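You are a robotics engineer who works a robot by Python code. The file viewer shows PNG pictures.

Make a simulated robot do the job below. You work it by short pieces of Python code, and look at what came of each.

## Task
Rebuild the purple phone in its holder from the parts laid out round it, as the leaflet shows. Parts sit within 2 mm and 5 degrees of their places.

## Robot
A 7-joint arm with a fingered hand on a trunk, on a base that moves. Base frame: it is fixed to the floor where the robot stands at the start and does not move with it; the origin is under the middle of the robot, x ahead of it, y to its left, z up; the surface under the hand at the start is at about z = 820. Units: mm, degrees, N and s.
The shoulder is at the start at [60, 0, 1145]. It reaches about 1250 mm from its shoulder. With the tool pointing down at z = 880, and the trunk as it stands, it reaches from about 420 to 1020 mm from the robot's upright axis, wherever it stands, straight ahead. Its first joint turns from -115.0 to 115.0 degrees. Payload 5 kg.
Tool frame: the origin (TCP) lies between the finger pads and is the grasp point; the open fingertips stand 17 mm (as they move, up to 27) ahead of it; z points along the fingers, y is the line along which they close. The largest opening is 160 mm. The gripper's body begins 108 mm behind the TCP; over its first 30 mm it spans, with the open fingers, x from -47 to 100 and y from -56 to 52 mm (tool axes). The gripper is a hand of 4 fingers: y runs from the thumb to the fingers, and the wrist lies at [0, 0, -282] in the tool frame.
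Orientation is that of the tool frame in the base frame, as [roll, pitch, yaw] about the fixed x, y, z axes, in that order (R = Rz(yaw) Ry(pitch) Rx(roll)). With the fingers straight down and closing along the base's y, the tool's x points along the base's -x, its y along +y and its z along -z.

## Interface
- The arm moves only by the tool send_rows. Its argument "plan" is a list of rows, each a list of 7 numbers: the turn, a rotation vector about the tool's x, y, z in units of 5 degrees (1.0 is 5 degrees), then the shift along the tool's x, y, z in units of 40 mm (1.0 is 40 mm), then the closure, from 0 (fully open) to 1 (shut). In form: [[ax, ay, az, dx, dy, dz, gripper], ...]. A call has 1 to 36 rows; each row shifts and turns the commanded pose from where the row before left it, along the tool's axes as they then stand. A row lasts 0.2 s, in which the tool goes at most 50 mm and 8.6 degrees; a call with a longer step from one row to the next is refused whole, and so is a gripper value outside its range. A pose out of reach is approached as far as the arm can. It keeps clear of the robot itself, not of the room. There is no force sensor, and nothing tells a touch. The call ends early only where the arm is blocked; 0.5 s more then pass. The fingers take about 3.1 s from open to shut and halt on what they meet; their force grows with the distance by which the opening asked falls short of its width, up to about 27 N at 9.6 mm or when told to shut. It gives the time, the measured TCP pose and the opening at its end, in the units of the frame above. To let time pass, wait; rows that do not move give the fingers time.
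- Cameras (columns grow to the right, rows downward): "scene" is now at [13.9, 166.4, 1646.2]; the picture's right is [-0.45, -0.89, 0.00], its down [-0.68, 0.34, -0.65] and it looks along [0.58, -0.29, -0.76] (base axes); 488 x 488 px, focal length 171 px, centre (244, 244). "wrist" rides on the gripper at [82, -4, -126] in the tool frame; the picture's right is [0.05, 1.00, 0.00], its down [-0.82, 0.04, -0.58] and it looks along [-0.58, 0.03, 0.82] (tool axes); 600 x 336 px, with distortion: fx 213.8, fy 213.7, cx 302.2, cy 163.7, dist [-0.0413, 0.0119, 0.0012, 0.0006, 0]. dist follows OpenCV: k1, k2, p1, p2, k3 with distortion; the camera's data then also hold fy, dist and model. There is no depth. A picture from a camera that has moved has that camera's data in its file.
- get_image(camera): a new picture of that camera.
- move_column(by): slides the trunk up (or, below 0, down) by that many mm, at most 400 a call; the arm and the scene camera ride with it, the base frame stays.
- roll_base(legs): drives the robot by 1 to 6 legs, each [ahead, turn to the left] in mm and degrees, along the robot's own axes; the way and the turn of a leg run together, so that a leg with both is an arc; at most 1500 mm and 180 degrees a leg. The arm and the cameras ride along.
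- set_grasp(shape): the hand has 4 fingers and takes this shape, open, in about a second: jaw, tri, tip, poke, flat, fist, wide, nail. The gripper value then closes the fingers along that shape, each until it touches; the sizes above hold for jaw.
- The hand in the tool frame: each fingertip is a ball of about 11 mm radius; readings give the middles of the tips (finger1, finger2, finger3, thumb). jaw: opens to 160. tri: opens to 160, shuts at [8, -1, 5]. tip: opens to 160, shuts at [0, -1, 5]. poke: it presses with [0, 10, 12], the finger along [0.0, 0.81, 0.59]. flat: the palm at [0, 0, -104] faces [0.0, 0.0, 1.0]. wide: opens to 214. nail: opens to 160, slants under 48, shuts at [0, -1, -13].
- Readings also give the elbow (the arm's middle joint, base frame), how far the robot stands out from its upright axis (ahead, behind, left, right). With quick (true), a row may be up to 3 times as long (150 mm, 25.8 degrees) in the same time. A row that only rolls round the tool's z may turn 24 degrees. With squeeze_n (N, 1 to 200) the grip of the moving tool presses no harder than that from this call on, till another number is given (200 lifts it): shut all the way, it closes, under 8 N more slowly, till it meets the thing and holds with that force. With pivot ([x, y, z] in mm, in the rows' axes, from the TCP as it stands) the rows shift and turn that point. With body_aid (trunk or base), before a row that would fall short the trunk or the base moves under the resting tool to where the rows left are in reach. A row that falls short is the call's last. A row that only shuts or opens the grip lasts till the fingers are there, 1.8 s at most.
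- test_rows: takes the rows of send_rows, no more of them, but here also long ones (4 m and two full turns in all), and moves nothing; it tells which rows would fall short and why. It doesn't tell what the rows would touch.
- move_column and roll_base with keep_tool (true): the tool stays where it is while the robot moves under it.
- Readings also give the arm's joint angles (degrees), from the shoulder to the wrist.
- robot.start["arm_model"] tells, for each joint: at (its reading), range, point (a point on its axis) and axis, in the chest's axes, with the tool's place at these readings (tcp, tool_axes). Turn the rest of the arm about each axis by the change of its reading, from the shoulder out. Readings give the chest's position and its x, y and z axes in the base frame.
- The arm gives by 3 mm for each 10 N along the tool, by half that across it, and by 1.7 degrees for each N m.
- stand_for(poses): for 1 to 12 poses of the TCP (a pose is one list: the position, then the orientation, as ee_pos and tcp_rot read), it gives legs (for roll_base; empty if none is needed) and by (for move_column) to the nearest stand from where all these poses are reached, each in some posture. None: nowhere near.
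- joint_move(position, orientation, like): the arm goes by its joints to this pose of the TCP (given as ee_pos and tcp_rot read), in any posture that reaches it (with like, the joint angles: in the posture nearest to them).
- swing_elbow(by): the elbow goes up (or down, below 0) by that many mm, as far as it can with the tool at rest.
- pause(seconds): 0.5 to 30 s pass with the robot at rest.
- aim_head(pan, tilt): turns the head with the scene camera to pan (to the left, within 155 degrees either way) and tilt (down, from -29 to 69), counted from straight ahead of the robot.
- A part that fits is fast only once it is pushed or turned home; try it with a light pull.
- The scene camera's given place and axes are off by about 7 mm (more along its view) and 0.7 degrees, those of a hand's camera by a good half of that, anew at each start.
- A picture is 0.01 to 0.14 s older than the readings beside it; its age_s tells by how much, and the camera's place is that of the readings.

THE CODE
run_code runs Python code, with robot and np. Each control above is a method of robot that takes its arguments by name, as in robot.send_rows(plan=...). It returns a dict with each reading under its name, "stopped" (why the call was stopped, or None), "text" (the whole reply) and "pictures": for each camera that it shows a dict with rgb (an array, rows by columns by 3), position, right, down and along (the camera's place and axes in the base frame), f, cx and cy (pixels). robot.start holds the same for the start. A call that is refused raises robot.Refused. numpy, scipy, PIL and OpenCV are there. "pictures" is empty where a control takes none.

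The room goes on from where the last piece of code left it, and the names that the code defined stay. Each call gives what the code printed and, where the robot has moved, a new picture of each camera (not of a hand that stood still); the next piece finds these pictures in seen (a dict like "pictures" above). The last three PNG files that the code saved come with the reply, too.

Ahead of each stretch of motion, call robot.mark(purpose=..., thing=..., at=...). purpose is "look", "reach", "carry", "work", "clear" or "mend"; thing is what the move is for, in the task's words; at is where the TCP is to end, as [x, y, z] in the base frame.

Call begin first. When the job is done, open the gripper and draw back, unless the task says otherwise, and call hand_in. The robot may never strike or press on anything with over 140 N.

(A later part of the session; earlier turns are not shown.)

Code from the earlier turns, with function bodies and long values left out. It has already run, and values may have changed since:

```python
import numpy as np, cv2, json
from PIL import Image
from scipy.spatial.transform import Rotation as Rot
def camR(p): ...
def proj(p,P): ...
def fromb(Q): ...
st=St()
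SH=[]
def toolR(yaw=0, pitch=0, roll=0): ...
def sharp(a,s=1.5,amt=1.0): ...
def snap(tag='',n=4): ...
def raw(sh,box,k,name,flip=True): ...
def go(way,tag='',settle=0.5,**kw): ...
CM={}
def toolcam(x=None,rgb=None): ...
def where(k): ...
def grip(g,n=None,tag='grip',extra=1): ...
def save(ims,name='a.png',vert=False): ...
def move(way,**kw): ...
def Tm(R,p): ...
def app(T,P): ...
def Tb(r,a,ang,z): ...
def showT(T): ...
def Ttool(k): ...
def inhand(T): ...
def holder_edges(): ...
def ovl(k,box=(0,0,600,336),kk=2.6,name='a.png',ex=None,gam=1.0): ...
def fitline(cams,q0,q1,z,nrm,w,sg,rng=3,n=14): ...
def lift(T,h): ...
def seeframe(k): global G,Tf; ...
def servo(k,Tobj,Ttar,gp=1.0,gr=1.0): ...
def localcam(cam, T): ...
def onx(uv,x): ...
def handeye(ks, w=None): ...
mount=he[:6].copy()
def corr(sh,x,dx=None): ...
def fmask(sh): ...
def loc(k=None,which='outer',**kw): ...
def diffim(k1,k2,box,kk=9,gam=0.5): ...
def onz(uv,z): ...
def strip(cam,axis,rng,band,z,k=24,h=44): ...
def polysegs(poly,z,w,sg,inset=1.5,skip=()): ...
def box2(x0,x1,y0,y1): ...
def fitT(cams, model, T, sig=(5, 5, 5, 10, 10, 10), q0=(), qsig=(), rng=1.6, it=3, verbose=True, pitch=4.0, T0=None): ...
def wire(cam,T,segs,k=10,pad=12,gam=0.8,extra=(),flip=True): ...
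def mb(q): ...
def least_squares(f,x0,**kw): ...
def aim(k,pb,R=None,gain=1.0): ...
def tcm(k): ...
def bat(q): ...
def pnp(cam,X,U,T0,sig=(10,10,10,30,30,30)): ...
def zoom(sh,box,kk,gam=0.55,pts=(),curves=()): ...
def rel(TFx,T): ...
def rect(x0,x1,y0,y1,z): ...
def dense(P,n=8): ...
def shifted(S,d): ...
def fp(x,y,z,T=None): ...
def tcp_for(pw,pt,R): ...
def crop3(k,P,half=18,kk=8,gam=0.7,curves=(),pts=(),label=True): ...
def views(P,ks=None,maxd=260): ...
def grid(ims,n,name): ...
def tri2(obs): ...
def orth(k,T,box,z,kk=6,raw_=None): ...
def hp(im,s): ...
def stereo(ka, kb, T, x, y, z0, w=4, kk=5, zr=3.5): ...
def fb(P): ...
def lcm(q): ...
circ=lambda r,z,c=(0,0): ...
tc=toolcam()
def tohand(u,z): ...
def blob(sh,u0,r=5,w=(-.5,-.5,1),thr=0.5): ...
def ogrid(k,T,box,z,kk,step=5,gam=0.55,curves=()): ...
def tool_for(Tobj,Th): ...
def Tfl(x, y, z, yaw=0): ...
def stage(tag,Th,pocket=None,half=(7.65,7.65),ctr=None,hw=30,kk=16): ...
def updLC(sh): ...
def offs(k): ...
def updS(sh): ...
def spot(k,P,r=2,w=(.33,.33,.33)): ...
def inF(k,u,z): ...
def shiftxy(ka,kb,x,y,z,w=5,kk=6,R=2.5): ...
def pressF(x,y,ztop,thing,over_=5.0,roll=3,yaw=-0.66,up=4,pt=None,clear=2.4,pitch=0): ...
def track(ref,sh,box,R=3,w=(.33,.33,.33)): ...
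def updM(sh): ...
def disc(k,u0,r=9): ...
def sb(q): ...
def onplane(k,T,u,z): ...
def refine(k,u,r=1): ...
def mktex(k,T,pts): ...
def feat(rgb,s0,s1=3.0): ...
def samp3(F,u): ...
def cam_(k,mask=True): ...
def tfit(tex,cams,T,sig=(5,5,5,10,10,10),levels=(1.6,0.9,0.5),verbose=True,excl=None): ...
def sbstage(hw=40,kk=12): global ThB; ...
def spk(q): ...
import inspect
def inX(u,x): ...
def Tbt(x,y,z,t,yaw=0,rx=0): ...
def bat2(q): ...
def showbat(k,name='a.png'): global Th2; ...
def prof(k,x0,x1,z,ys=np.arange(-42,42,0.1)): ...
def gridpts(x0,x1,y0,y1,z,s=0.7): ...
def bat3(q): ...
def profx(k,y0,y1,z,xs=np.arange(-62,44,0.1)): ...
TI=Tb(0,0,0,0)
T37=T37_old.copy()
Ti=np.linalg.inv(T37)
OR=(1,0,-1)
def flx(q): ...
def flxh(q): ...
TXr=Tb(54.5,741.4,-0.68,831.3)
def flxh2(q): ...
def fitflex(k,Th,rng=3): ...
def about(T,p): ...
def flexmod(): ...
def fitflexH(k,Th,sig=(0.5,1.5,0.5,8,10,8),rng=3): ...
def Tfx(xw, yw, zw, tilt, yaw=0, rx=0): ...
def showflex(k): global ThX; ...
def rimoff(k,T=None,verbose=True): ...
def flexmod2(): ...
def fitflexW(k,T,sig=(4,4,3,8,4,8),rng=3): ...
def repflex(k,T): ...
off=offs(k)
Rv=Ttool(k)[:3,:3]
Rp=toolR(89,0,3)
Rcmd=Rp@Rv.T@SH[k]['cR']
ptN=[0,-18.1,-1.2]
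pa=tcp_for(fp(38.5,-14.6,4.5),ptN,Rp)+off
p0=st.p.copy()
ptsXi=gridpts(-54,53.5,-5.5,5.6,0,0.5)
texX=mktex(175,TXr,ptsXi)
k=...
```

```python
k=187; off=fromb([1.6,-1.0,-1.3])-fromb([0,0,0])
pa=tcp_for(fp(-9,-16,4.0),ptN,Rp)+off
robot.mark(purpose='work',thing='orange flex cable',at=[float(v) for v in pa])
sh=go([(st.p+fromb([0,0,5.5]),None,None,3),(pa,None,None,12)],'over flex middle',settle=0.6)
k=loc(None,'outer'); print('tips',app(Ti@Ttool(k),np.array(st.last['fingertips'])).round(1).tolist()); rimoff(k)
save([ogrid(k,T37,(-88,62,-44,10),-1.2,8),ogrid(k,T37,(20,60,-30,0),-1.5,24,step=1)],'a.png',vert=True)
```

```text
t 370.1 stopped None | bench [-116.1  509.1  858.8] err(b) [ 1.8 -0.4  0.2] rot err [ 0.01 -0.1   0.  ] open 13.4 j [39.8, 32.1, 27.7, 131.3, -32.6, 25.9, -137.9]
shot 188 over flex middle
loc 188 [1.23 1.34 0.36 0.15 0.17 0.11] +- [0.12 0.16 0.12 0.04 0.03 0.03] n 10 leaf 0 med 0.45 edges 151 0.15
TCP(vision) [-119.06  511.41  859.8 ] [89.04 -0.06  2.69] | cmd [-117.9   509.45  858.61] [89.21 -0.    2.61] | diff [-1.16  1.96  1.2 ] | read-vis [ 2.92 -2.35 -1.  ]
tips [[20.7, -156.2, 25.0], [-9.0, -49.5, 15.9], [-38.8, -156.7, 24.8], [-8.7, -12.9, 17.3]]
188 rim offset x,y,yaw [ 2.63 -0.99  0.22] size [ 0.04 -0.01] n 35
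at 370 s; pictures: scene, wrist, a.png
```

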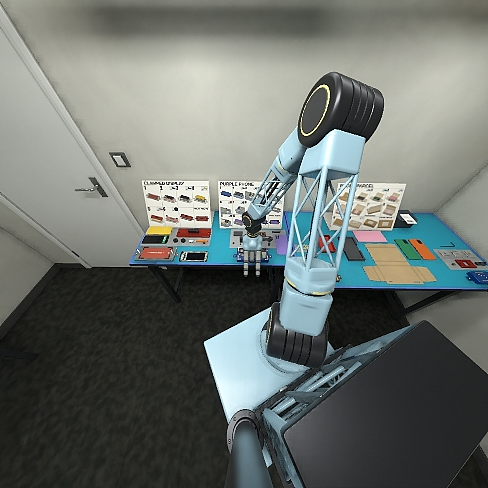

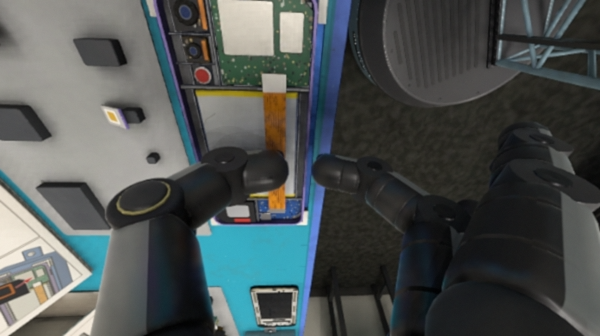

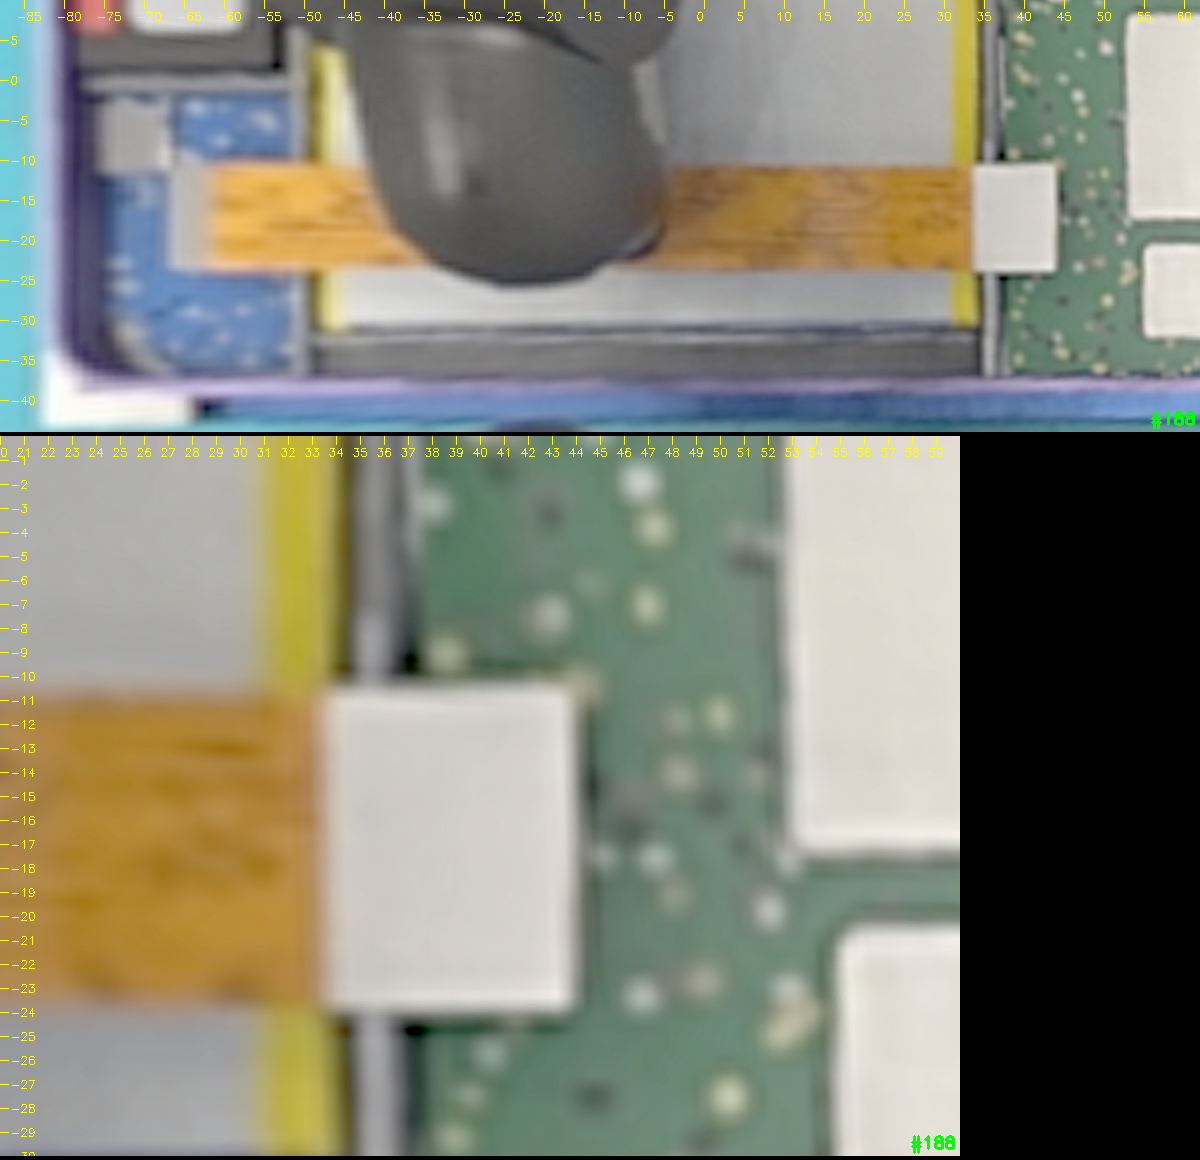

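```python
sh=go([(st.p+fromb([0,-1.2,-3.5]),None,None,3.5),(st.p+fromb([0,-1.2,-10.3]),None,None,2)],'press flex',settle=0.6)
k=loc(None,'outer'); print('tips',app(Ti@Ttool(k),np.array(st.last['fingertips'])).round(1).tolist()); rimoff(k)
save([ogrid(k,T37,(-88,62,-44,10),-1.2,8)],'a.png',vert=True)
Pn=fromb([-39,712,831.5]); print(views(Pn,list(CM),200))
```

```text
t 372.3 stopped None | bench [-116.5  508.3  851.8] err(b) [1.4 0.1 3.5] rot err [ 0.51 -0.1   0.  ] open 13.8 j [38.7, 32.6, 26.5, 131.6, -33.8, 24.5, -136.6]
shot 189 press flex
loc 189 [0.68 0.49 0.28 0.21 0.11 0.1 ] +- [0.12 0.15 0.11 0.04 0.03 0.03] n 10 leaf 0 med 0.41 edges 149 0.16
TCP(vision) [-120.12  511.16  852.73] [89.08 -0.04  2.28] | cmd [-117.9   508.25  848.31] [89.21 -0.    2.61] | diff [-2.22  2.91  4.42] | read-vis [ 3.57 -2.86 -0.93]
tips [[19.8, -156.6, 17.0], [-10.0, -49.9, 8.7], [-39.7, -157.2, 16.9], [-9.6, -13.9, 10.7]]
189 rim offset x,y,yaw [ 2.61 -1.08  0.09] size [ 0.07 -0.01] n 34
[(38, 143, [-105, 642, 961]), (40, 132, [-106, 642, 948]), (41, 149, [-108, 642, 969]), (44, 126, [-154, 646, 958]), (45, 122, [-155, 645, 953]), (46, 117, [-180, 645, 951]), (47, 142, [-112, 657, 966]), (49, 130, [-113, 657, 954]), (50, 138, [-112, 658, 963]), (51, 138, [-112, 658, 963]), (52, 172, [-39, 631, 986]), (53, 158, [-43, 635, 972]), (54, 157, [-23, 635, 972]), (55, 155, [-123, 643, 971]), (56, 144, [-121, 644, 959]), (57, 145, [-121, 644, 960]), (58, 148, [-121, 644, 965]), (59, 148, [-121, 644, 965]), (60, 146, [-122, 642, 960]), (61, 146, [-122, 642, 960]), (62, 147, [-122, 643, 962]), (63, 147, [-122, 643, 962]), (64, 146, [-121, 642, 961]), (65, 139, [-115, 657, 963]), (66, 129, [-117, 658, 952]), (67, 129, [-116, 658, 952]), (69, 129, [-114, 658, 954]), (71, 137, [-109, 659, 962]), (72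, 150, [-112, 645, 970]), (121, 166, [-53, 614, 977]), (122, 153, [-52, 610, 961]), (124, 153, [-52, 610, 962]), (125, 161, [-52, 612, 971]), (126, 159, [-51, 624, 976]), (127, 151, [-50, 620, 966]), (128, 150, [-51, 619, 965]), (130, 151, [-51, 619, 965]), (131, 153, [-51, 621, 968]), (132, 155, [-50, 617, 966]), (133, 161, [-49, 610, 968])]
at 372 s; pictures: scene, wrist, a.png
```

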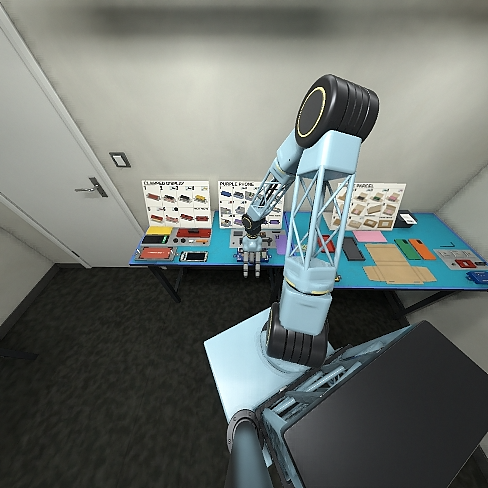

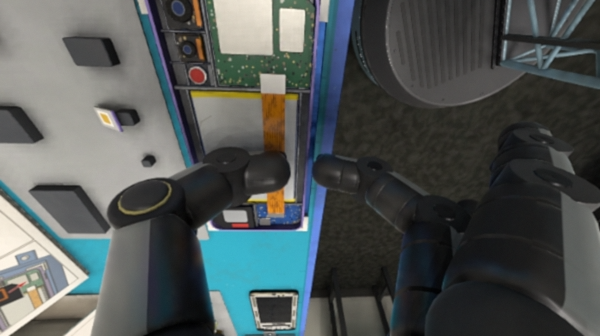

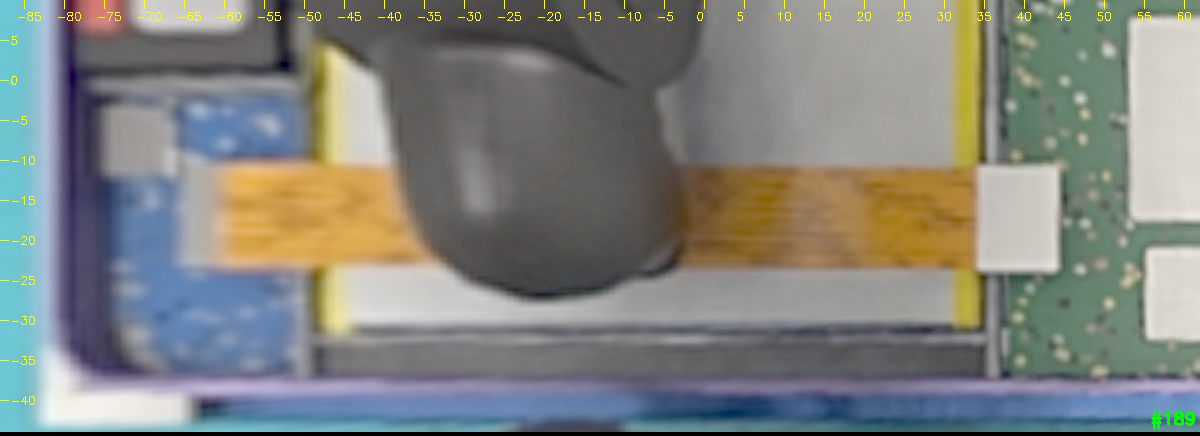

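```python
save([ogrid(k,TI,(-72,-6,678,746),831.3,6,step=10,gam=0.6) for k in (52,127,174)],'a.png')
# leaflet views
def lview(k,box,kk=4):
    Tl=np.eye(4); yaw=np.radians(-0.9); ex=fromb([np.cos(yaw),np.sin(yaw),0])-fromb([0,0,0]); ea=fromb([-np.sin(yaw),np.cos(yaw),0])-fromb([0,0,0]); ey=ea*0.5+np.array([0,0,0.866])
    Tl[:3,0]=ex;Tl[:3,1]=ey;Tl[:3,2]=np.cross(ex,ey);Tl[:3,3]=fromb([-325.9,779.4,826.3]); return ogrid(k,Tl,box,0,kk,step=20,gam=1.0),Tl
im,Tl=lview(3,(0,420,0,300),3); Image.fromarray(im).save('b.png')
print(views(app(Tl,np.array([45,50,0.])),list(CM),300))
```

```text
[(4, 203, [-106, 673, 1038]), (9, 239, [-315, 545, 982]), (10, 219, [-313, 544, 959]), (11, 219, [-312, 544, 958]), (12, 259, [-305, 541, 1005]), (13, 236, [-311, 525, 965]), (14, 230, [-311, 525, 958]), (15, 231, [-312, 525, 958]), (16, 240, [-311, 526, 970]), (20, 237, [-314, 525, 966]), (21, 232, [-314, 524, 959]), (82, 219, [-201, 551, 963])]
at 372 s; pictures: a.png, b.png
```

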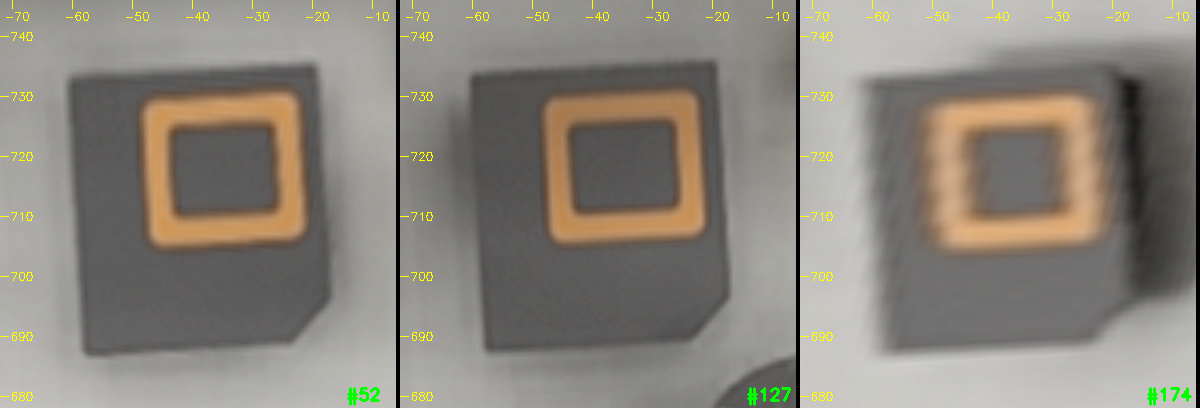

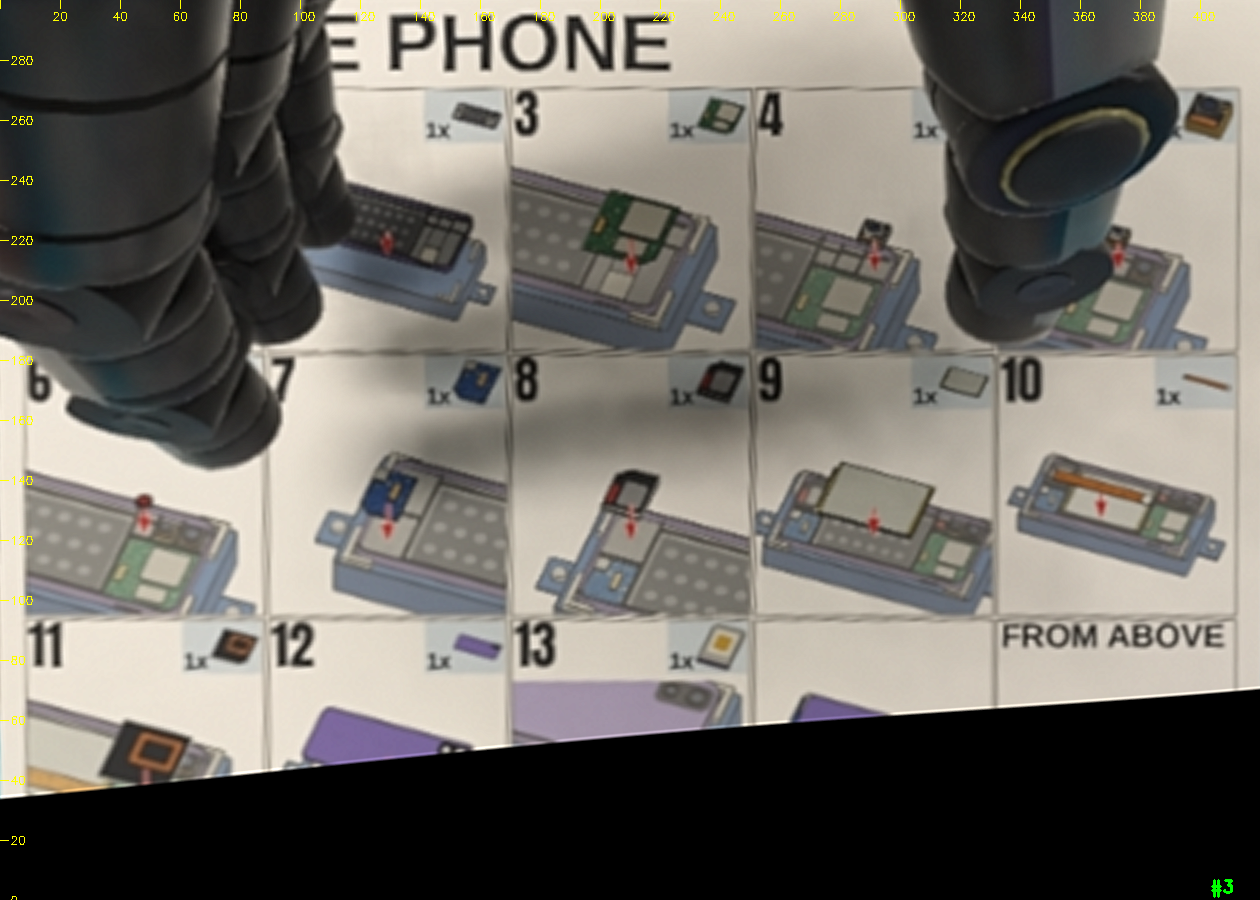

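```python
def lv(k,box,kk):
    im=orth(k,Tl,box,0,kk); return sharp(im,kk*0.7,0.8)
for P in ([50,40,0.],[130,40,0.],[210,40,0.]):
    o=[]
    for k in CM:
        c=CM[k]; d=app(Tl,np.array(P))-c['position']; u=proj(c,app(Tl,np.array([P])))[0]
        if d@c['along']>0 and 5<u[0]<595 and 5<u[1]<331: o.append((int(d@c['along']),k,u.round().astype(int).tolist()))
    print(sorted(o)[:14])
save([lv(k,(5,90,5,70),7) for k in (4,82)],'a.png')
save([lv(k,(88,173,5,70),7) for k in (158,157)],'b.png')
save([lv(k,(168,253,5,70),7) for k in (66,56)],'c.png')
```

```text
[(137, 158, [171, 214]), (137, 160, [172, 215]), (138, 161, [174, 215]), (151, 66, [520, 260]), (151, 157, [185, 200]), (151, 162, [177, 198]), (152, 67, [519, 260]), (153, 49, [524, 252]), (154, 48, [523, 252]), (155, 69, [515, 254]), (161, 71, [515, 247]), (162, 50, [512, 242]), (162, 51, [512, 242]), (162, 65, [507, 247])]
[(99, 160, [149, 88]), (100, 158, [148, 87]), (100, 161, [151, 89]), (113, 157, [167, 83]), (114, 162, [159, 81]), (148, 66, [415, 269]), (148, 67, [414, 269]), (150, 49, [421, 264]), (151, 48, [420, 263]), (151, 69, [414, 264]), (157, 71, [416, 255]), (158, 50, [414, 253]), (158, 51, [414, 253]), (159, 65, [409, 256])]
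[(145, 66, [302, 278]), (145, 67, [302, 278]), (147, 49, [310, 276]), (147, 69, [303, 275]), (148, 48, [309, 275]), (151, 46, [186, 265]), (154, 71, [310, 264]), (155, 45, [221, 261]), (155, 50, [308, 264]), (155, 51, [308, 264]), (156, 65, [303, 264]), (158, 47, [309, 261]), (159, 43, [166, 252]), (159, 44, [224, 254])]
at 372 s; pictures: a.png, b.png, c.png
```

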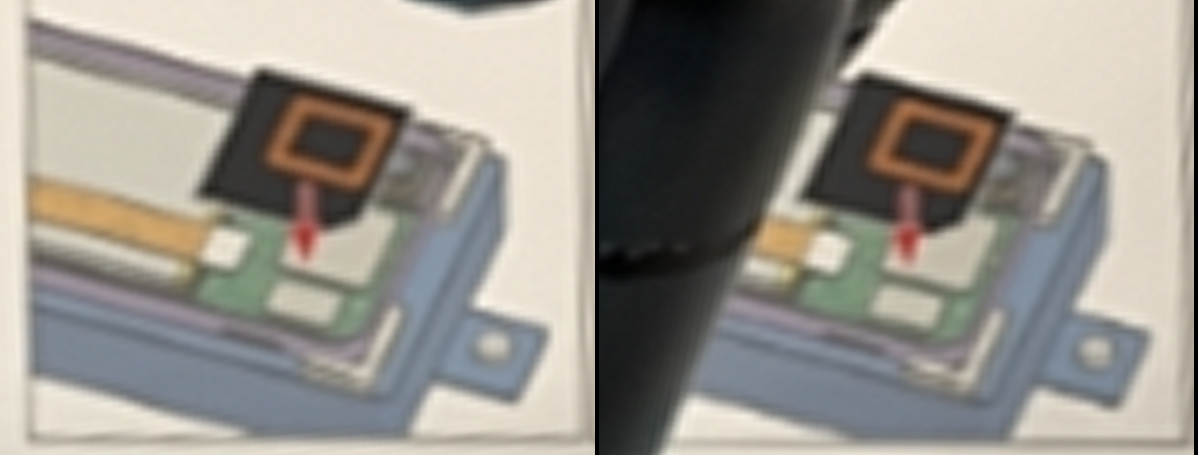

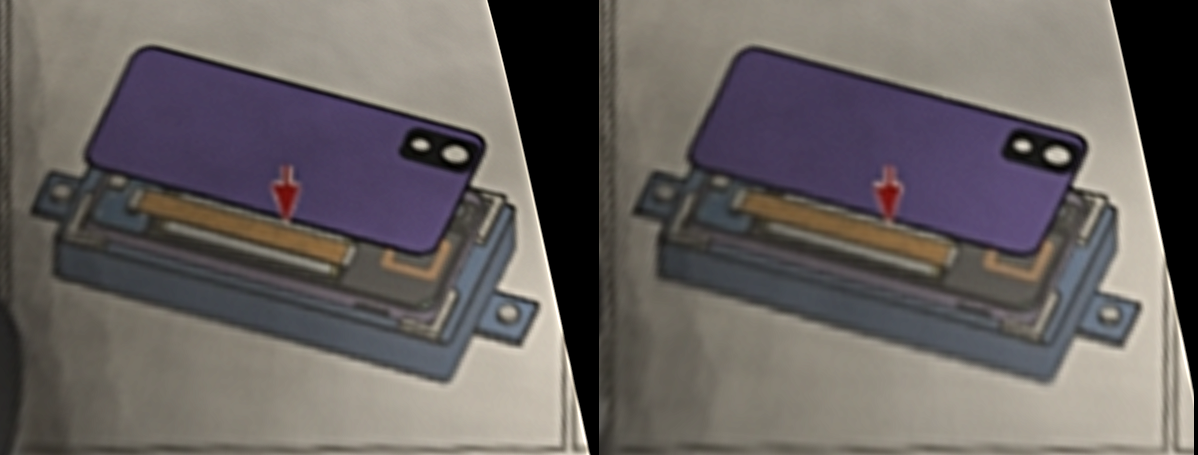

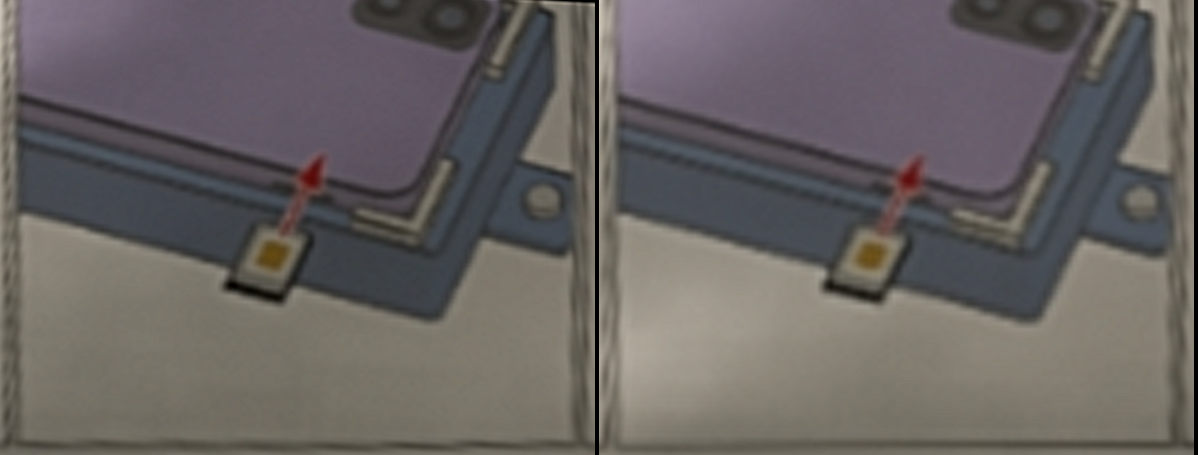

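```python
def nfc(q):
    L,W,c,a0,a1,b0,b1,t=q
    return polysegs([[-L/2,-W/2],[L/2-c,-W/2],[L/2,-W/2+c],[L/2,W/2],[-L/2,W/2]],0,(1,1,1),1,inset=1.5)+polysegs(box2(a0,a1,b0,b1),0,OR,-1,inset=3)+polysegs(box2(a0+t,a1-t,b0+t,b1-t),0,OR,1,inset=2)
qn=np.array([41.3,46.2,7,-8.5,17.5,-6,18.5,4.5])
TN,qn=fitT([cam_(k) for k in (52,53,54,127,131,47,174)],nfc,Tb(-38.8,711.7,2.7,831.3),sig=(5,5,3,2,2,10),q0=qn,qsig=(2,)*8,rng=2.5,it=4,pitch=3); print(showT(TN))
Rn=toolR(2.7,0,3)
ph=fromb([-38.8+1.3,711.7-0.5,843])
robot.mark(purpose='clear',thing='orange flex cable',at=[float(v) for v in st.p+fromb([0,0,16])])
r=move([(st.p+fromb([0,0,16]),None,None,6)])
robot.mark(purpose='reach',thing='NFC plate',at=[float(v) for v in fromb([-38.8,711.7,827.3])])
way=[(fromb([-100,555,885]),toolR(65,0,3),0.85,16,8.3),(fromb([-45,690,868]),Rn,0.715,20,8.3),(ph,Rn,0.715,10)]
sh=go(way,'hover NFC',settle=0.6)
k=loc(None,'outer'); print(st.last['fingertips'],st.last['opening'])
TN1=fitT([cam_(k)],lambda q:nfc(qn),TN,sig=(5,5,3,2,2,10),rng=2.5,it=3,pitch=3); print(showT(TN1))
raw(SH[k],(200,90,400,230),6,'b.png');
```

```text
fitT n 553 med 0.15 sd [0.02 0.04 0.05 0.19 0.16 0.08] q [41.82 46.72  7.07 -8.6  17.14 -5.51 18.15  3.81] 
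pos [-38.65 711.04 831.67] yaw 3.36 tiltY 0.28 tiltX 0.54
t 377.7 stopped None | bench [-38.  710.4 844.8] err(b) [-0.5 -0.8  1.8] rot err [-0.1  -0.01  0.1 ] open 47.4 j [34.4, 42.6, 9.7, 104.3, -6.0, 33.9, -88.3]
shot 190 hover NFC
loc 190 [-0.06  0.23  0.18 -0.01 -0.08  0.12] +- [0.19 0.21 0.13 0.07 0.05 0.03] n 19 leaf 8 med 0.13 edges 60 0.7
TCP(vision) [ -88.94  533.33 1062.37] [114.94 -10.4  148.74] | cmd [-37.5 711.2 843. ] [ 2.7 -0.   3. ] | diff [ -51.44 -177.87  219.37] | read-vis [  50.98  177.07 -217.57]
[[29.6, 126.0, -15.3], [0.7, 33.1, -12.0], [-29.5, 124.6, -15.2], [0.5, -35.1, -13.8]] 47.4
fitT n 88 med 0.13 sd [0.04 0.13 0.23 0.25 0.43 0.18] q [] 
pos [-38.6  711.47 832.08] yaw 3.33 tiltY 0.01 tiltX 0.23
at 378 s; pictures: scene, wrist, b.png
```

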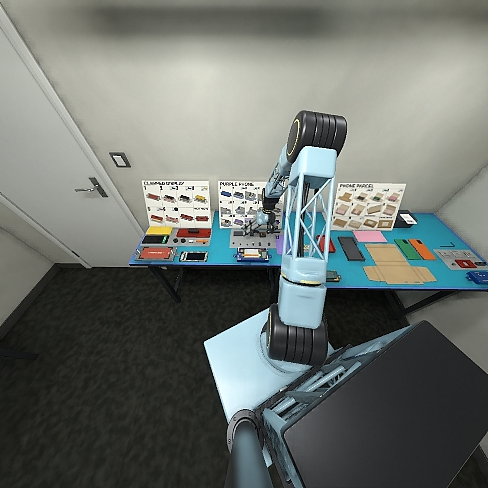

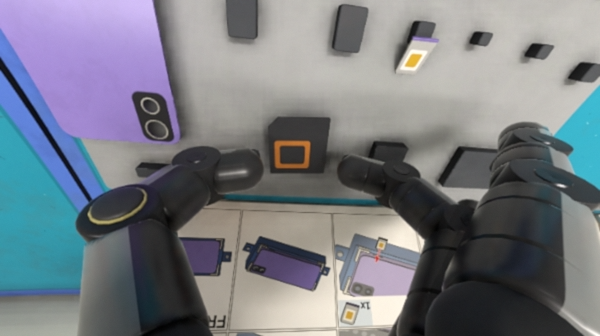

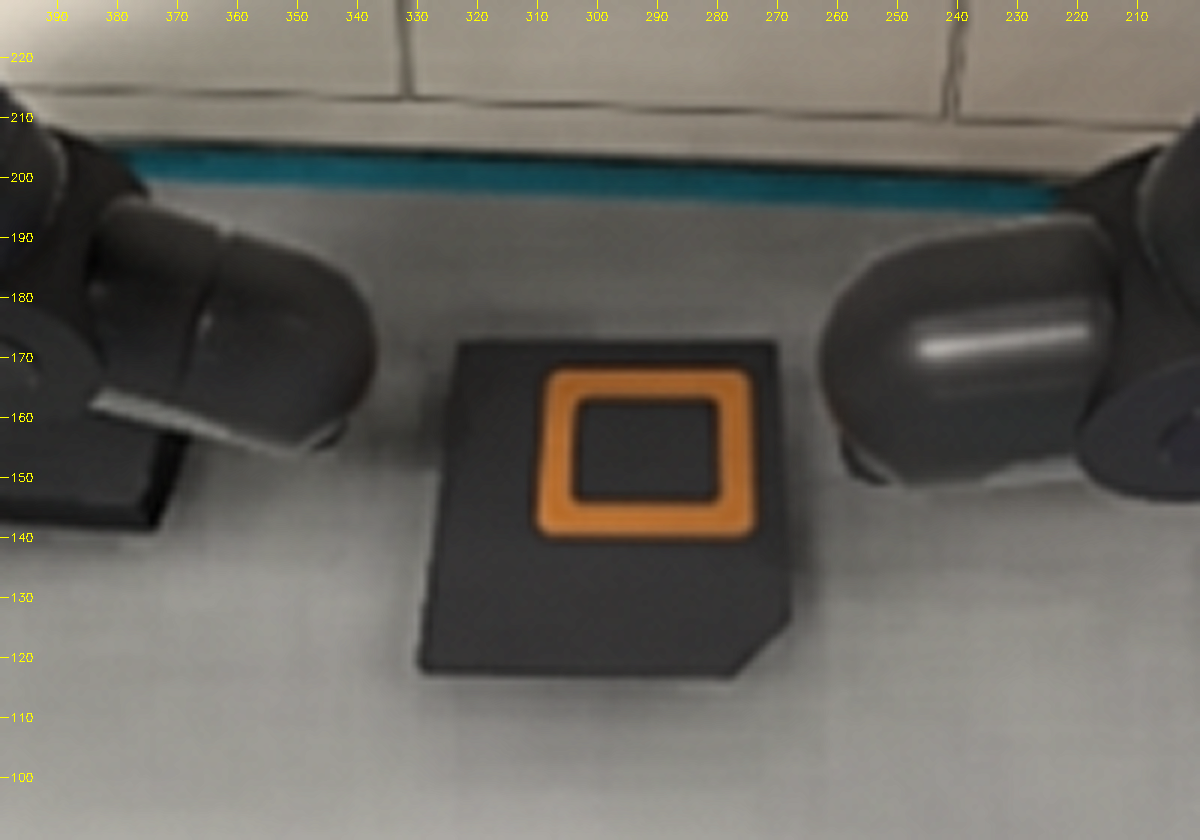

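```python
import linecache,re
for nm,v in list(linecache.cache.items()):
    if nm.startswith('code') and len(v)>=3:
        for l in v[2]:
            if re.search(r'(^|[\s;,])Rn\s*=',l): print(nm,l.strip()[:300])
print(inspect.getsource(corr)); print(tc['position'],camR(tc)); print(mount)
```

```text
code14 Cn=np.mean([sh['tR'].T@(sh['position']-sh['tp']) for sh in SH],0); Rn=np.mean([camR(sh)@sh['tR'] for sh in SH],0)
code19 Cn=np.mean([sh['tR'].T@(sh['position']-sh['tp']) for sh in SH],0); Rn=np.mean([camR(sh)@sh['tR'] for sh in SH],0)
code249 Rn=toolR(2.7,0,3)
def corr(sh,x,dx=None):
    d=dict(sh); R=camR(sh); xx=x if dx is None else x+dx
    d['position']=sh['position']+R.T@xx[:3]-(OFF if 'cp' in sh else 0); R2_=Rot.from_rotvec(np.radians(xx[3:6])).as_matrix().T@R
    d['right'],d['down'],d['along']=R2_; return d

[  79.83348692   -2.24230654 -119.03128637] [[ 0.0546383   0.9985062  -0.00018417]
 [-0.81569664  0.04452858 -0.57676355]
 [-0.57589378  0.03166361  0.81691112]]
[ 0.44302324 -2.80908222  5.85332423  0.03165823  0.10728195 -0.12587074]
at 378 s; pictures: none, as the robot has not moved
```

```python
Rn=Rot.from_rotvec(np.radians(mount[3:6])).as_matrix()@camR(tc)
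print(np.abs(camR(toolcam())-camR(tc)).max(), np.abs(toolcam()['position']-tc['position']).max())
where(189); k=loc(190,'outer')
TN1=fitT([cam_(k)],lambda q:nfc(qn),TN,sig=(5,5,3,2,2,10),rng=2.5,it=3,pitch=3); print(showT(TN1))
print(inhand(np.linalg.inv(Ttool(k))@TN1))
```

```text
4.440892098500626e-16 0.0
TCP(vision) [-120.12  511.16  852.73] [89.08 -0.04  2.28] | cmd [-117.9   508.25  848.31] [89.21 -0.    2.61] | diff [-2.22  2.91  4.42] | read-vis [ 3.57 -2.86 -0.93]
loc 190 [-0.14  0.43 -0.06  0.1  -0.06  0.03] +- [0.21 0.25 0.17 0.08 0.06 0.04] n 17 leaf 7 med 0.18 edges 23 0.65
TCP(vision) [-38.91 712.35 845.28] [ 2.53 -0.05  3.31] | cmd [-37.5 711.2 843. ] [ 2.7 -0.   3. ] | diff [-1.41  1.15  2.28] | read-vis [ 0.94 -1.96 -0.48]
fitT n 88 med 0.13 sd [0.04 0.13 0.23 0.25 0.43 0.18] q [] 
pos [-38.52 711.26 832.24] yaw 3.42 tiltY -0.03 tiltX 0.12
in tool: pos [ 1.1  -1.09 13.01] ang [-89.11  -3.34   0.12]
at 378 s; pictures: none, as the robot has not moved
```

```python
pc,Rc=aim(190,[-38.3,711.4,827.6],toolR(3.3,0,2.8))
sh=go([(pc,Rc,None,4)],'down at NFC',settle=0.6)
k=loc(None,'outer'); print(st.last['fingertips'],st.last['opening'])
TN1=fitT([cam_(k)],lambda q:nfc(qn),TN,sig=(5,5,3,2,2,10),rng=2.5,it=3,pitch=3); print(showT(TN1))
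print(inhand(np.linalg.inv(Ttool(k))@TN1))
raw(SH[k],(200,90,400,230),6,'b.png');
```

```text
t 379.5 stopped None | bench [-36.5 710.  827. ] err(b) [ 0.4 -0.3  1.7] rot err [-0.41  0.03  0.37] open 47.4 j [33.8, 44.0, 9.2, 104.3, -6.7, 32.5, -88.1]
shot 191 down at NFC
loc 191 [ 0.24  0.27  0.06  0.22 -0.01  0.07] +- [0.26 0.26 0.18 0.08 0.1  0.05] n 15 leaf 5 med 0.38 edges 22 0.14
TCP(vision) [-38.01 710.97 827.86] [ 2.99 -0.37  2.78] | cmd [-36.89 710.25 825.32] [3.47 0.05 2.49] | diff [-1.12  0.73  2.55] | read-vis [ 1.48 -0.98 -0.86]
[[29.6, 126.0, -15.3], [0.7, 33.1, -12.0], [-29.5, 124.6, -15.2], [0.5, -35.1, -13.8]] 47.4
fitT n 83 med 0.08 sd [0.04 0.14 0.21 0.22 0.36 0.18] q [] 
pos [-38.51 711.35 831.71] yaw 3.36 tiltY 0.41 tiltX 0.09
in tool: pos [-0.37  0.66 -3.82] ang [-89.63  -2.37   0.45]
at 380 s; pictures: scene, wrist, b.png
```

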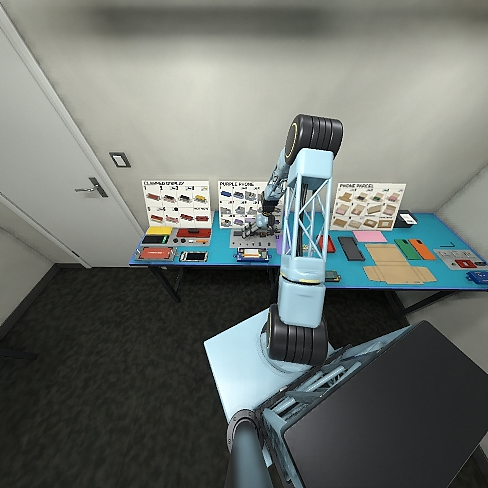

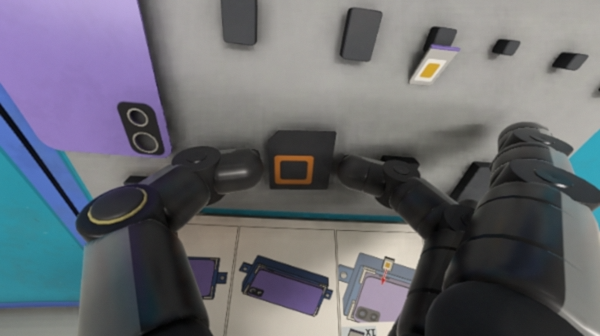

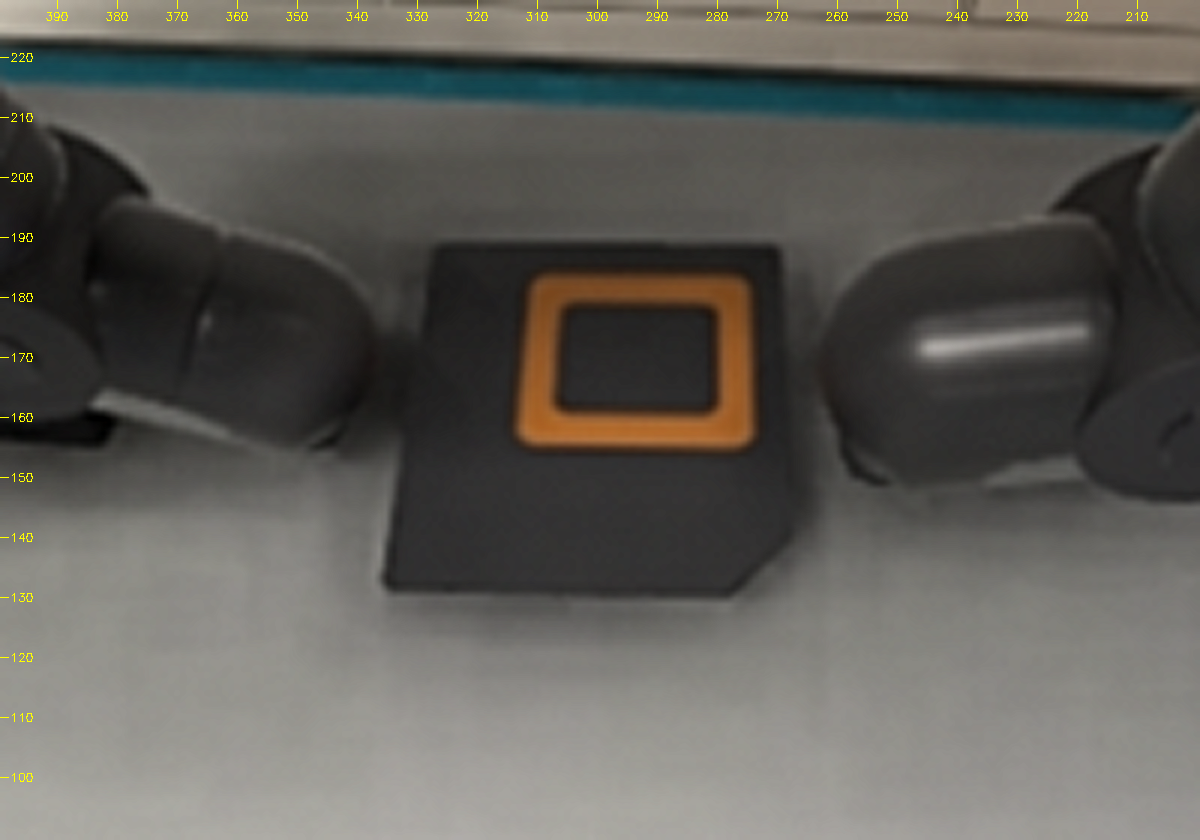

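```python
r=move([(st.p+fromb([0,0,-0.6]),None,None,2)])
sh=grip(1.0,1.0,'pinch NFC',1)
r=robot.pause(seconds=0.8); st.last=r; sh=snap('pinched'); k=loc(None,'outer'); print(r['opening'],r['fingertips'])
ThN=fitT([tcm(k)],lambda q:nfc(qn),np.linalg.inv(Ttool(191))@TN1,sig=(5,5,3,5,5,10),rng=4,it=4,pitch=3); print(inhand(ThN))
raw(SH[k],(200,90,400,230),6,'b.png');
```

```text
t 381.3 stopped None | bench [-36.8 709.5 827.1] err(b) [ 0.1 -0.7  2.4] rot err [-0.41  0.03  0.37] open 31.9 j [33.8, 44.1, 9.2, 104.3, -6.7, 32.4, -88.1]
tips [[30.0, 122.1, -11.4], [-0.2, 24.7, -11.9], [-30.1, 121.3, -12.5], [0.2, -31.2, -13.2]]
shot 192 pinch NFC
loc 193 [-0.28 -0.58  0.01  0.07 -0.09  0.16] +- [0.33 0.32 0.26 0.1  0.1  0.07] n 9 leaf 5 med 1.01 edges 19 0.07
TCP(vision) [-38.01 710.56 827.36] [ 2.96 -0.05  2.83] | cmd [-36.89 710.25 824.72] [3.47 0.05 2.49] | diff [-1.12  0.31  2.64] | read-vis [ 1.3  -1.1  -0.26]
31.8 [[30.2, 120.0, -10.9], [-0.2, 24.7, -11.9], [-30.5, 121.1, -11.3], [0.2, -31.2, -13.2]]
fitT n 65 med 0.07 sd [0.05 0.18 0.27 0.25 0.42 0.22] q [] 
in tool: pos [-0.1   0.06 -4.58] ang [-89.3   -2.8    0.15]
at 382 s; pictures: scene, wrist, b.png
```

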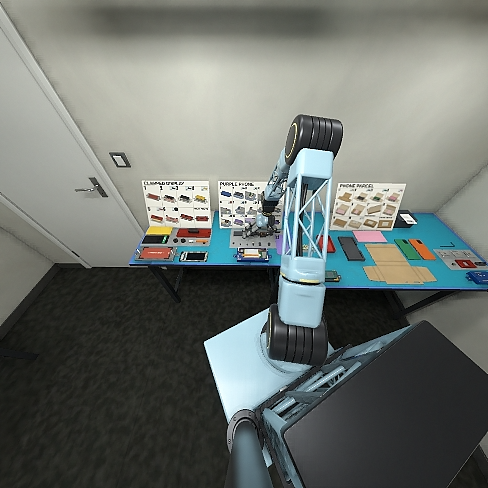

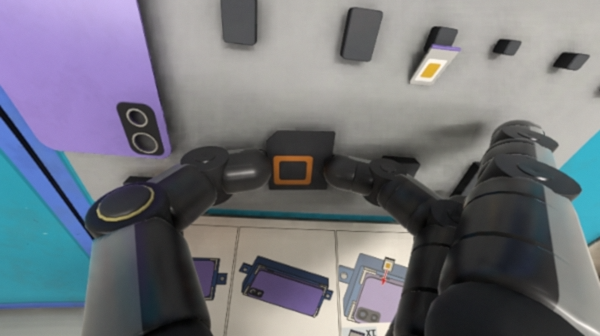

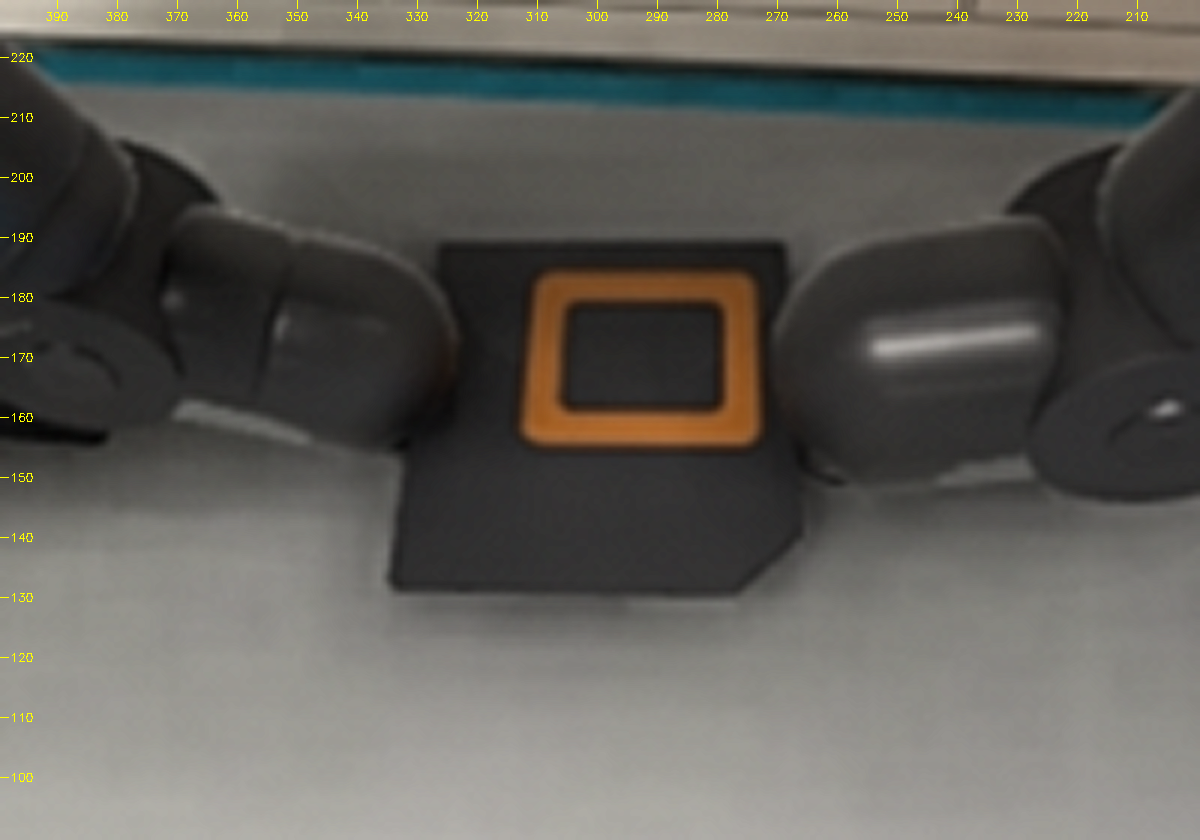

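```python
robot.mark(purpose='carry',thing='NFC plate',at=[float(v) for v in fp(57.9,-11.2,-1)])
sh=go([(st.p+fromb([0,0,4]),None,None,1.5),(st.p+fromb([0,0,9]),None,None,2.5)],'lift NFC',settle=0.6)
k=loc(None,'outer'); print(st.last['opening'],st.last['fingertips'])
ThN=fitT([tcm(k)],lambda q:nfc(qn),ThN,sig=(5,5,3,8,8,10),rng=4,it=4,pitch=3); print(inhand(ThN)); print(showT(Ttool(k)@ThN))
raw(SH[k],(200,90,400,230),6,'b.png');
```

```text
t 384.2 stopped None | bench [-36.6 710.1 833.8] err(b) [ 0.3 -0.2  0.1] rot err [-0.41  0.03  0.37] open 6.8 j [33.9, 43.4, 9.3, 104.4, -6.7, 33.0, -88.1]
shot 194 lift NFC
loc 194 [-0.47 -0.53 -0.68  0.08  0.07  0.12] +- [0.34 0.33 0.22 0.09 0.09 0.06] n 5 leaf 4 med 0.57 edges 13 0.14
TCP(vision) [-37.78 710.23 833.84] [ 3.05 -0.05  2.93] | cmd [-36.89 710.25 833.72] [3.47 0.05 2.49] | diff [-0.88 -0.02  0.13] | read-vis [ 1.2  -0.14 -0.04]
6.8 [[29.1, 121.1, -11.1], [0.6, 10.4, -12.1], [-30.1, 123.7, -14.8], [0.6, -17.9, -14.1]]
fitT n 23 med 0.11 sd [0.33 0.84 1.39 0.89 1.01 0.74] q [] 
in tool: pos [ 1.31  1.93 -2.94] ang [-93.21 -21.55  -1.67]
pos [-39.48 708.82 836.88] yaw -0.08 tiltY -18.62 tiltX -1.90
at 384 s; pictures: scene, wrist, b.png
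```

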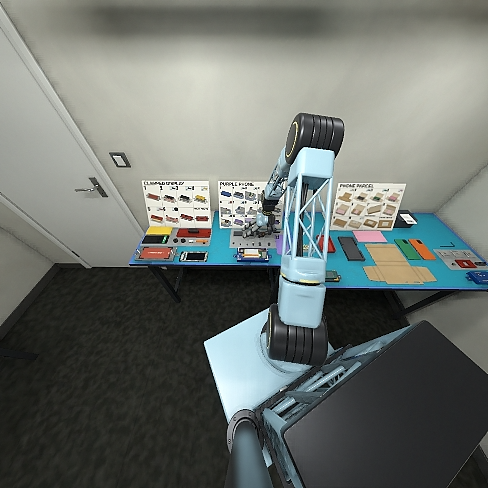

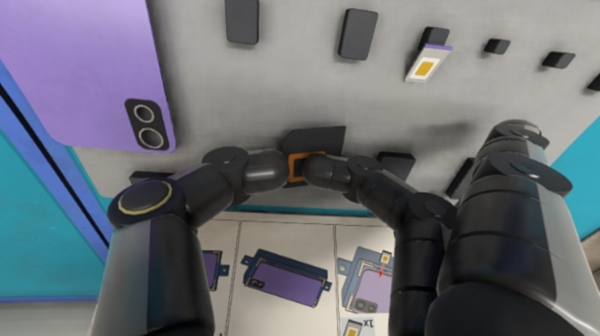

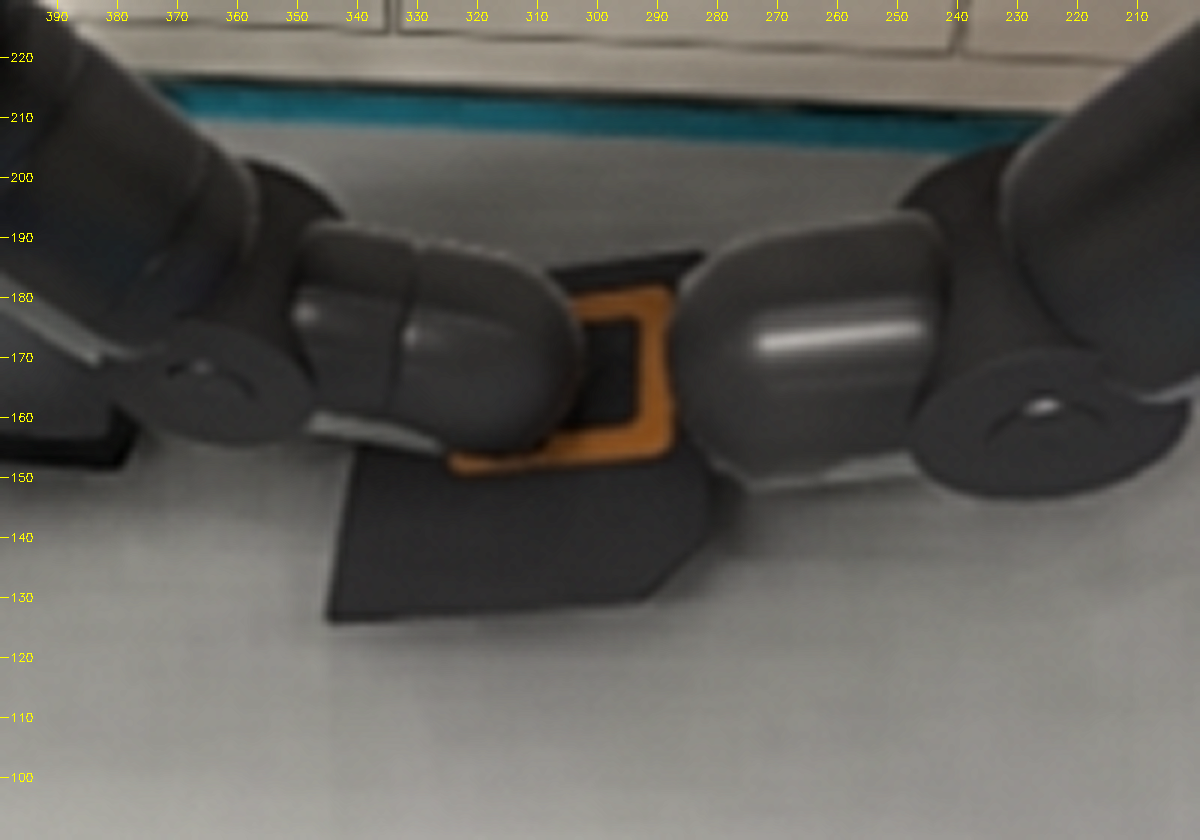

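```python
ThN=fitT([tcm(194)],lambda q:nfc(qn),Tm(np.diag([-1,1,-1.])@Rot.from_euler('ZYX',[-89,-12,0],degrees=True).as_matrix(),np.array([0,8,-0.5])),sig=(5,5,3,8,8,10),rng=4,it=4,pitch=3); print(inhand(ThN)); print(showT(Ttool(194)@ThN))
robot.mark(purpose='mend',thing='NFC plate',at=[float(v) for v in st.p+fromb([0,0,-3])])
sh=go([(st.p+fromb([0,0,-1]),None,0.84,1.0),(st.p+fromb([0,0,-3]),None,0.715,1.0)],'let NFC down',settle=0.7)
k=loc(None,'outer'); print(st.last['opening'],st.last['fingertips'])
raw(SH[k],(200,90,400,230),6,'b.png');
```

```text
fitT n 24 med 0.05 sd [0.39 0.54 0.81 0.74 0.9  0.54] q [] 
in tool: pos [-0.28  8.56  1.21] ang [-89.34 -13.67  -0.51]
pos [-46.39 710.05 833.08] yaw 3.72 tiltY -10.74 tiltX -0.53
t 387.1 stopped None | bench [-35.8 709.7 831.3] err(b) [ 1.1 -0.6  0.6] rot err [-0.41  0.03  0.37] open 47.0 j [33.9, 43.7, 9.3, 104.3, -6.7, 32.8, -88.1]
shot 195 let NFC down
loc 195 [-0.6  -1.14 -0.56  0.03 -0.05  0.15] +- [0.34 0.31 0.26 0.09 0.1  0.06] n 7 leaf 6 med 0.66 edges 22 0.07
TCP(vision) [-37.84 710.54 831.56] [ 2.93 -0.13  2.76] | cmd [-36.89 710.25 830.72] [3.47 0.05 2.49] | diff [-0.95  0.29  0.84] | read-vis [ 2.02 -0.86 -0.26]
47.0 [[30.7, 124.7, -14.5], [0.0, 33.6, -12.1], [-30.1, 123.7, -14.8], [-0.3, -36.5, -13.7]]
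at 387 s; pictures: scene, wrist, b.png
```

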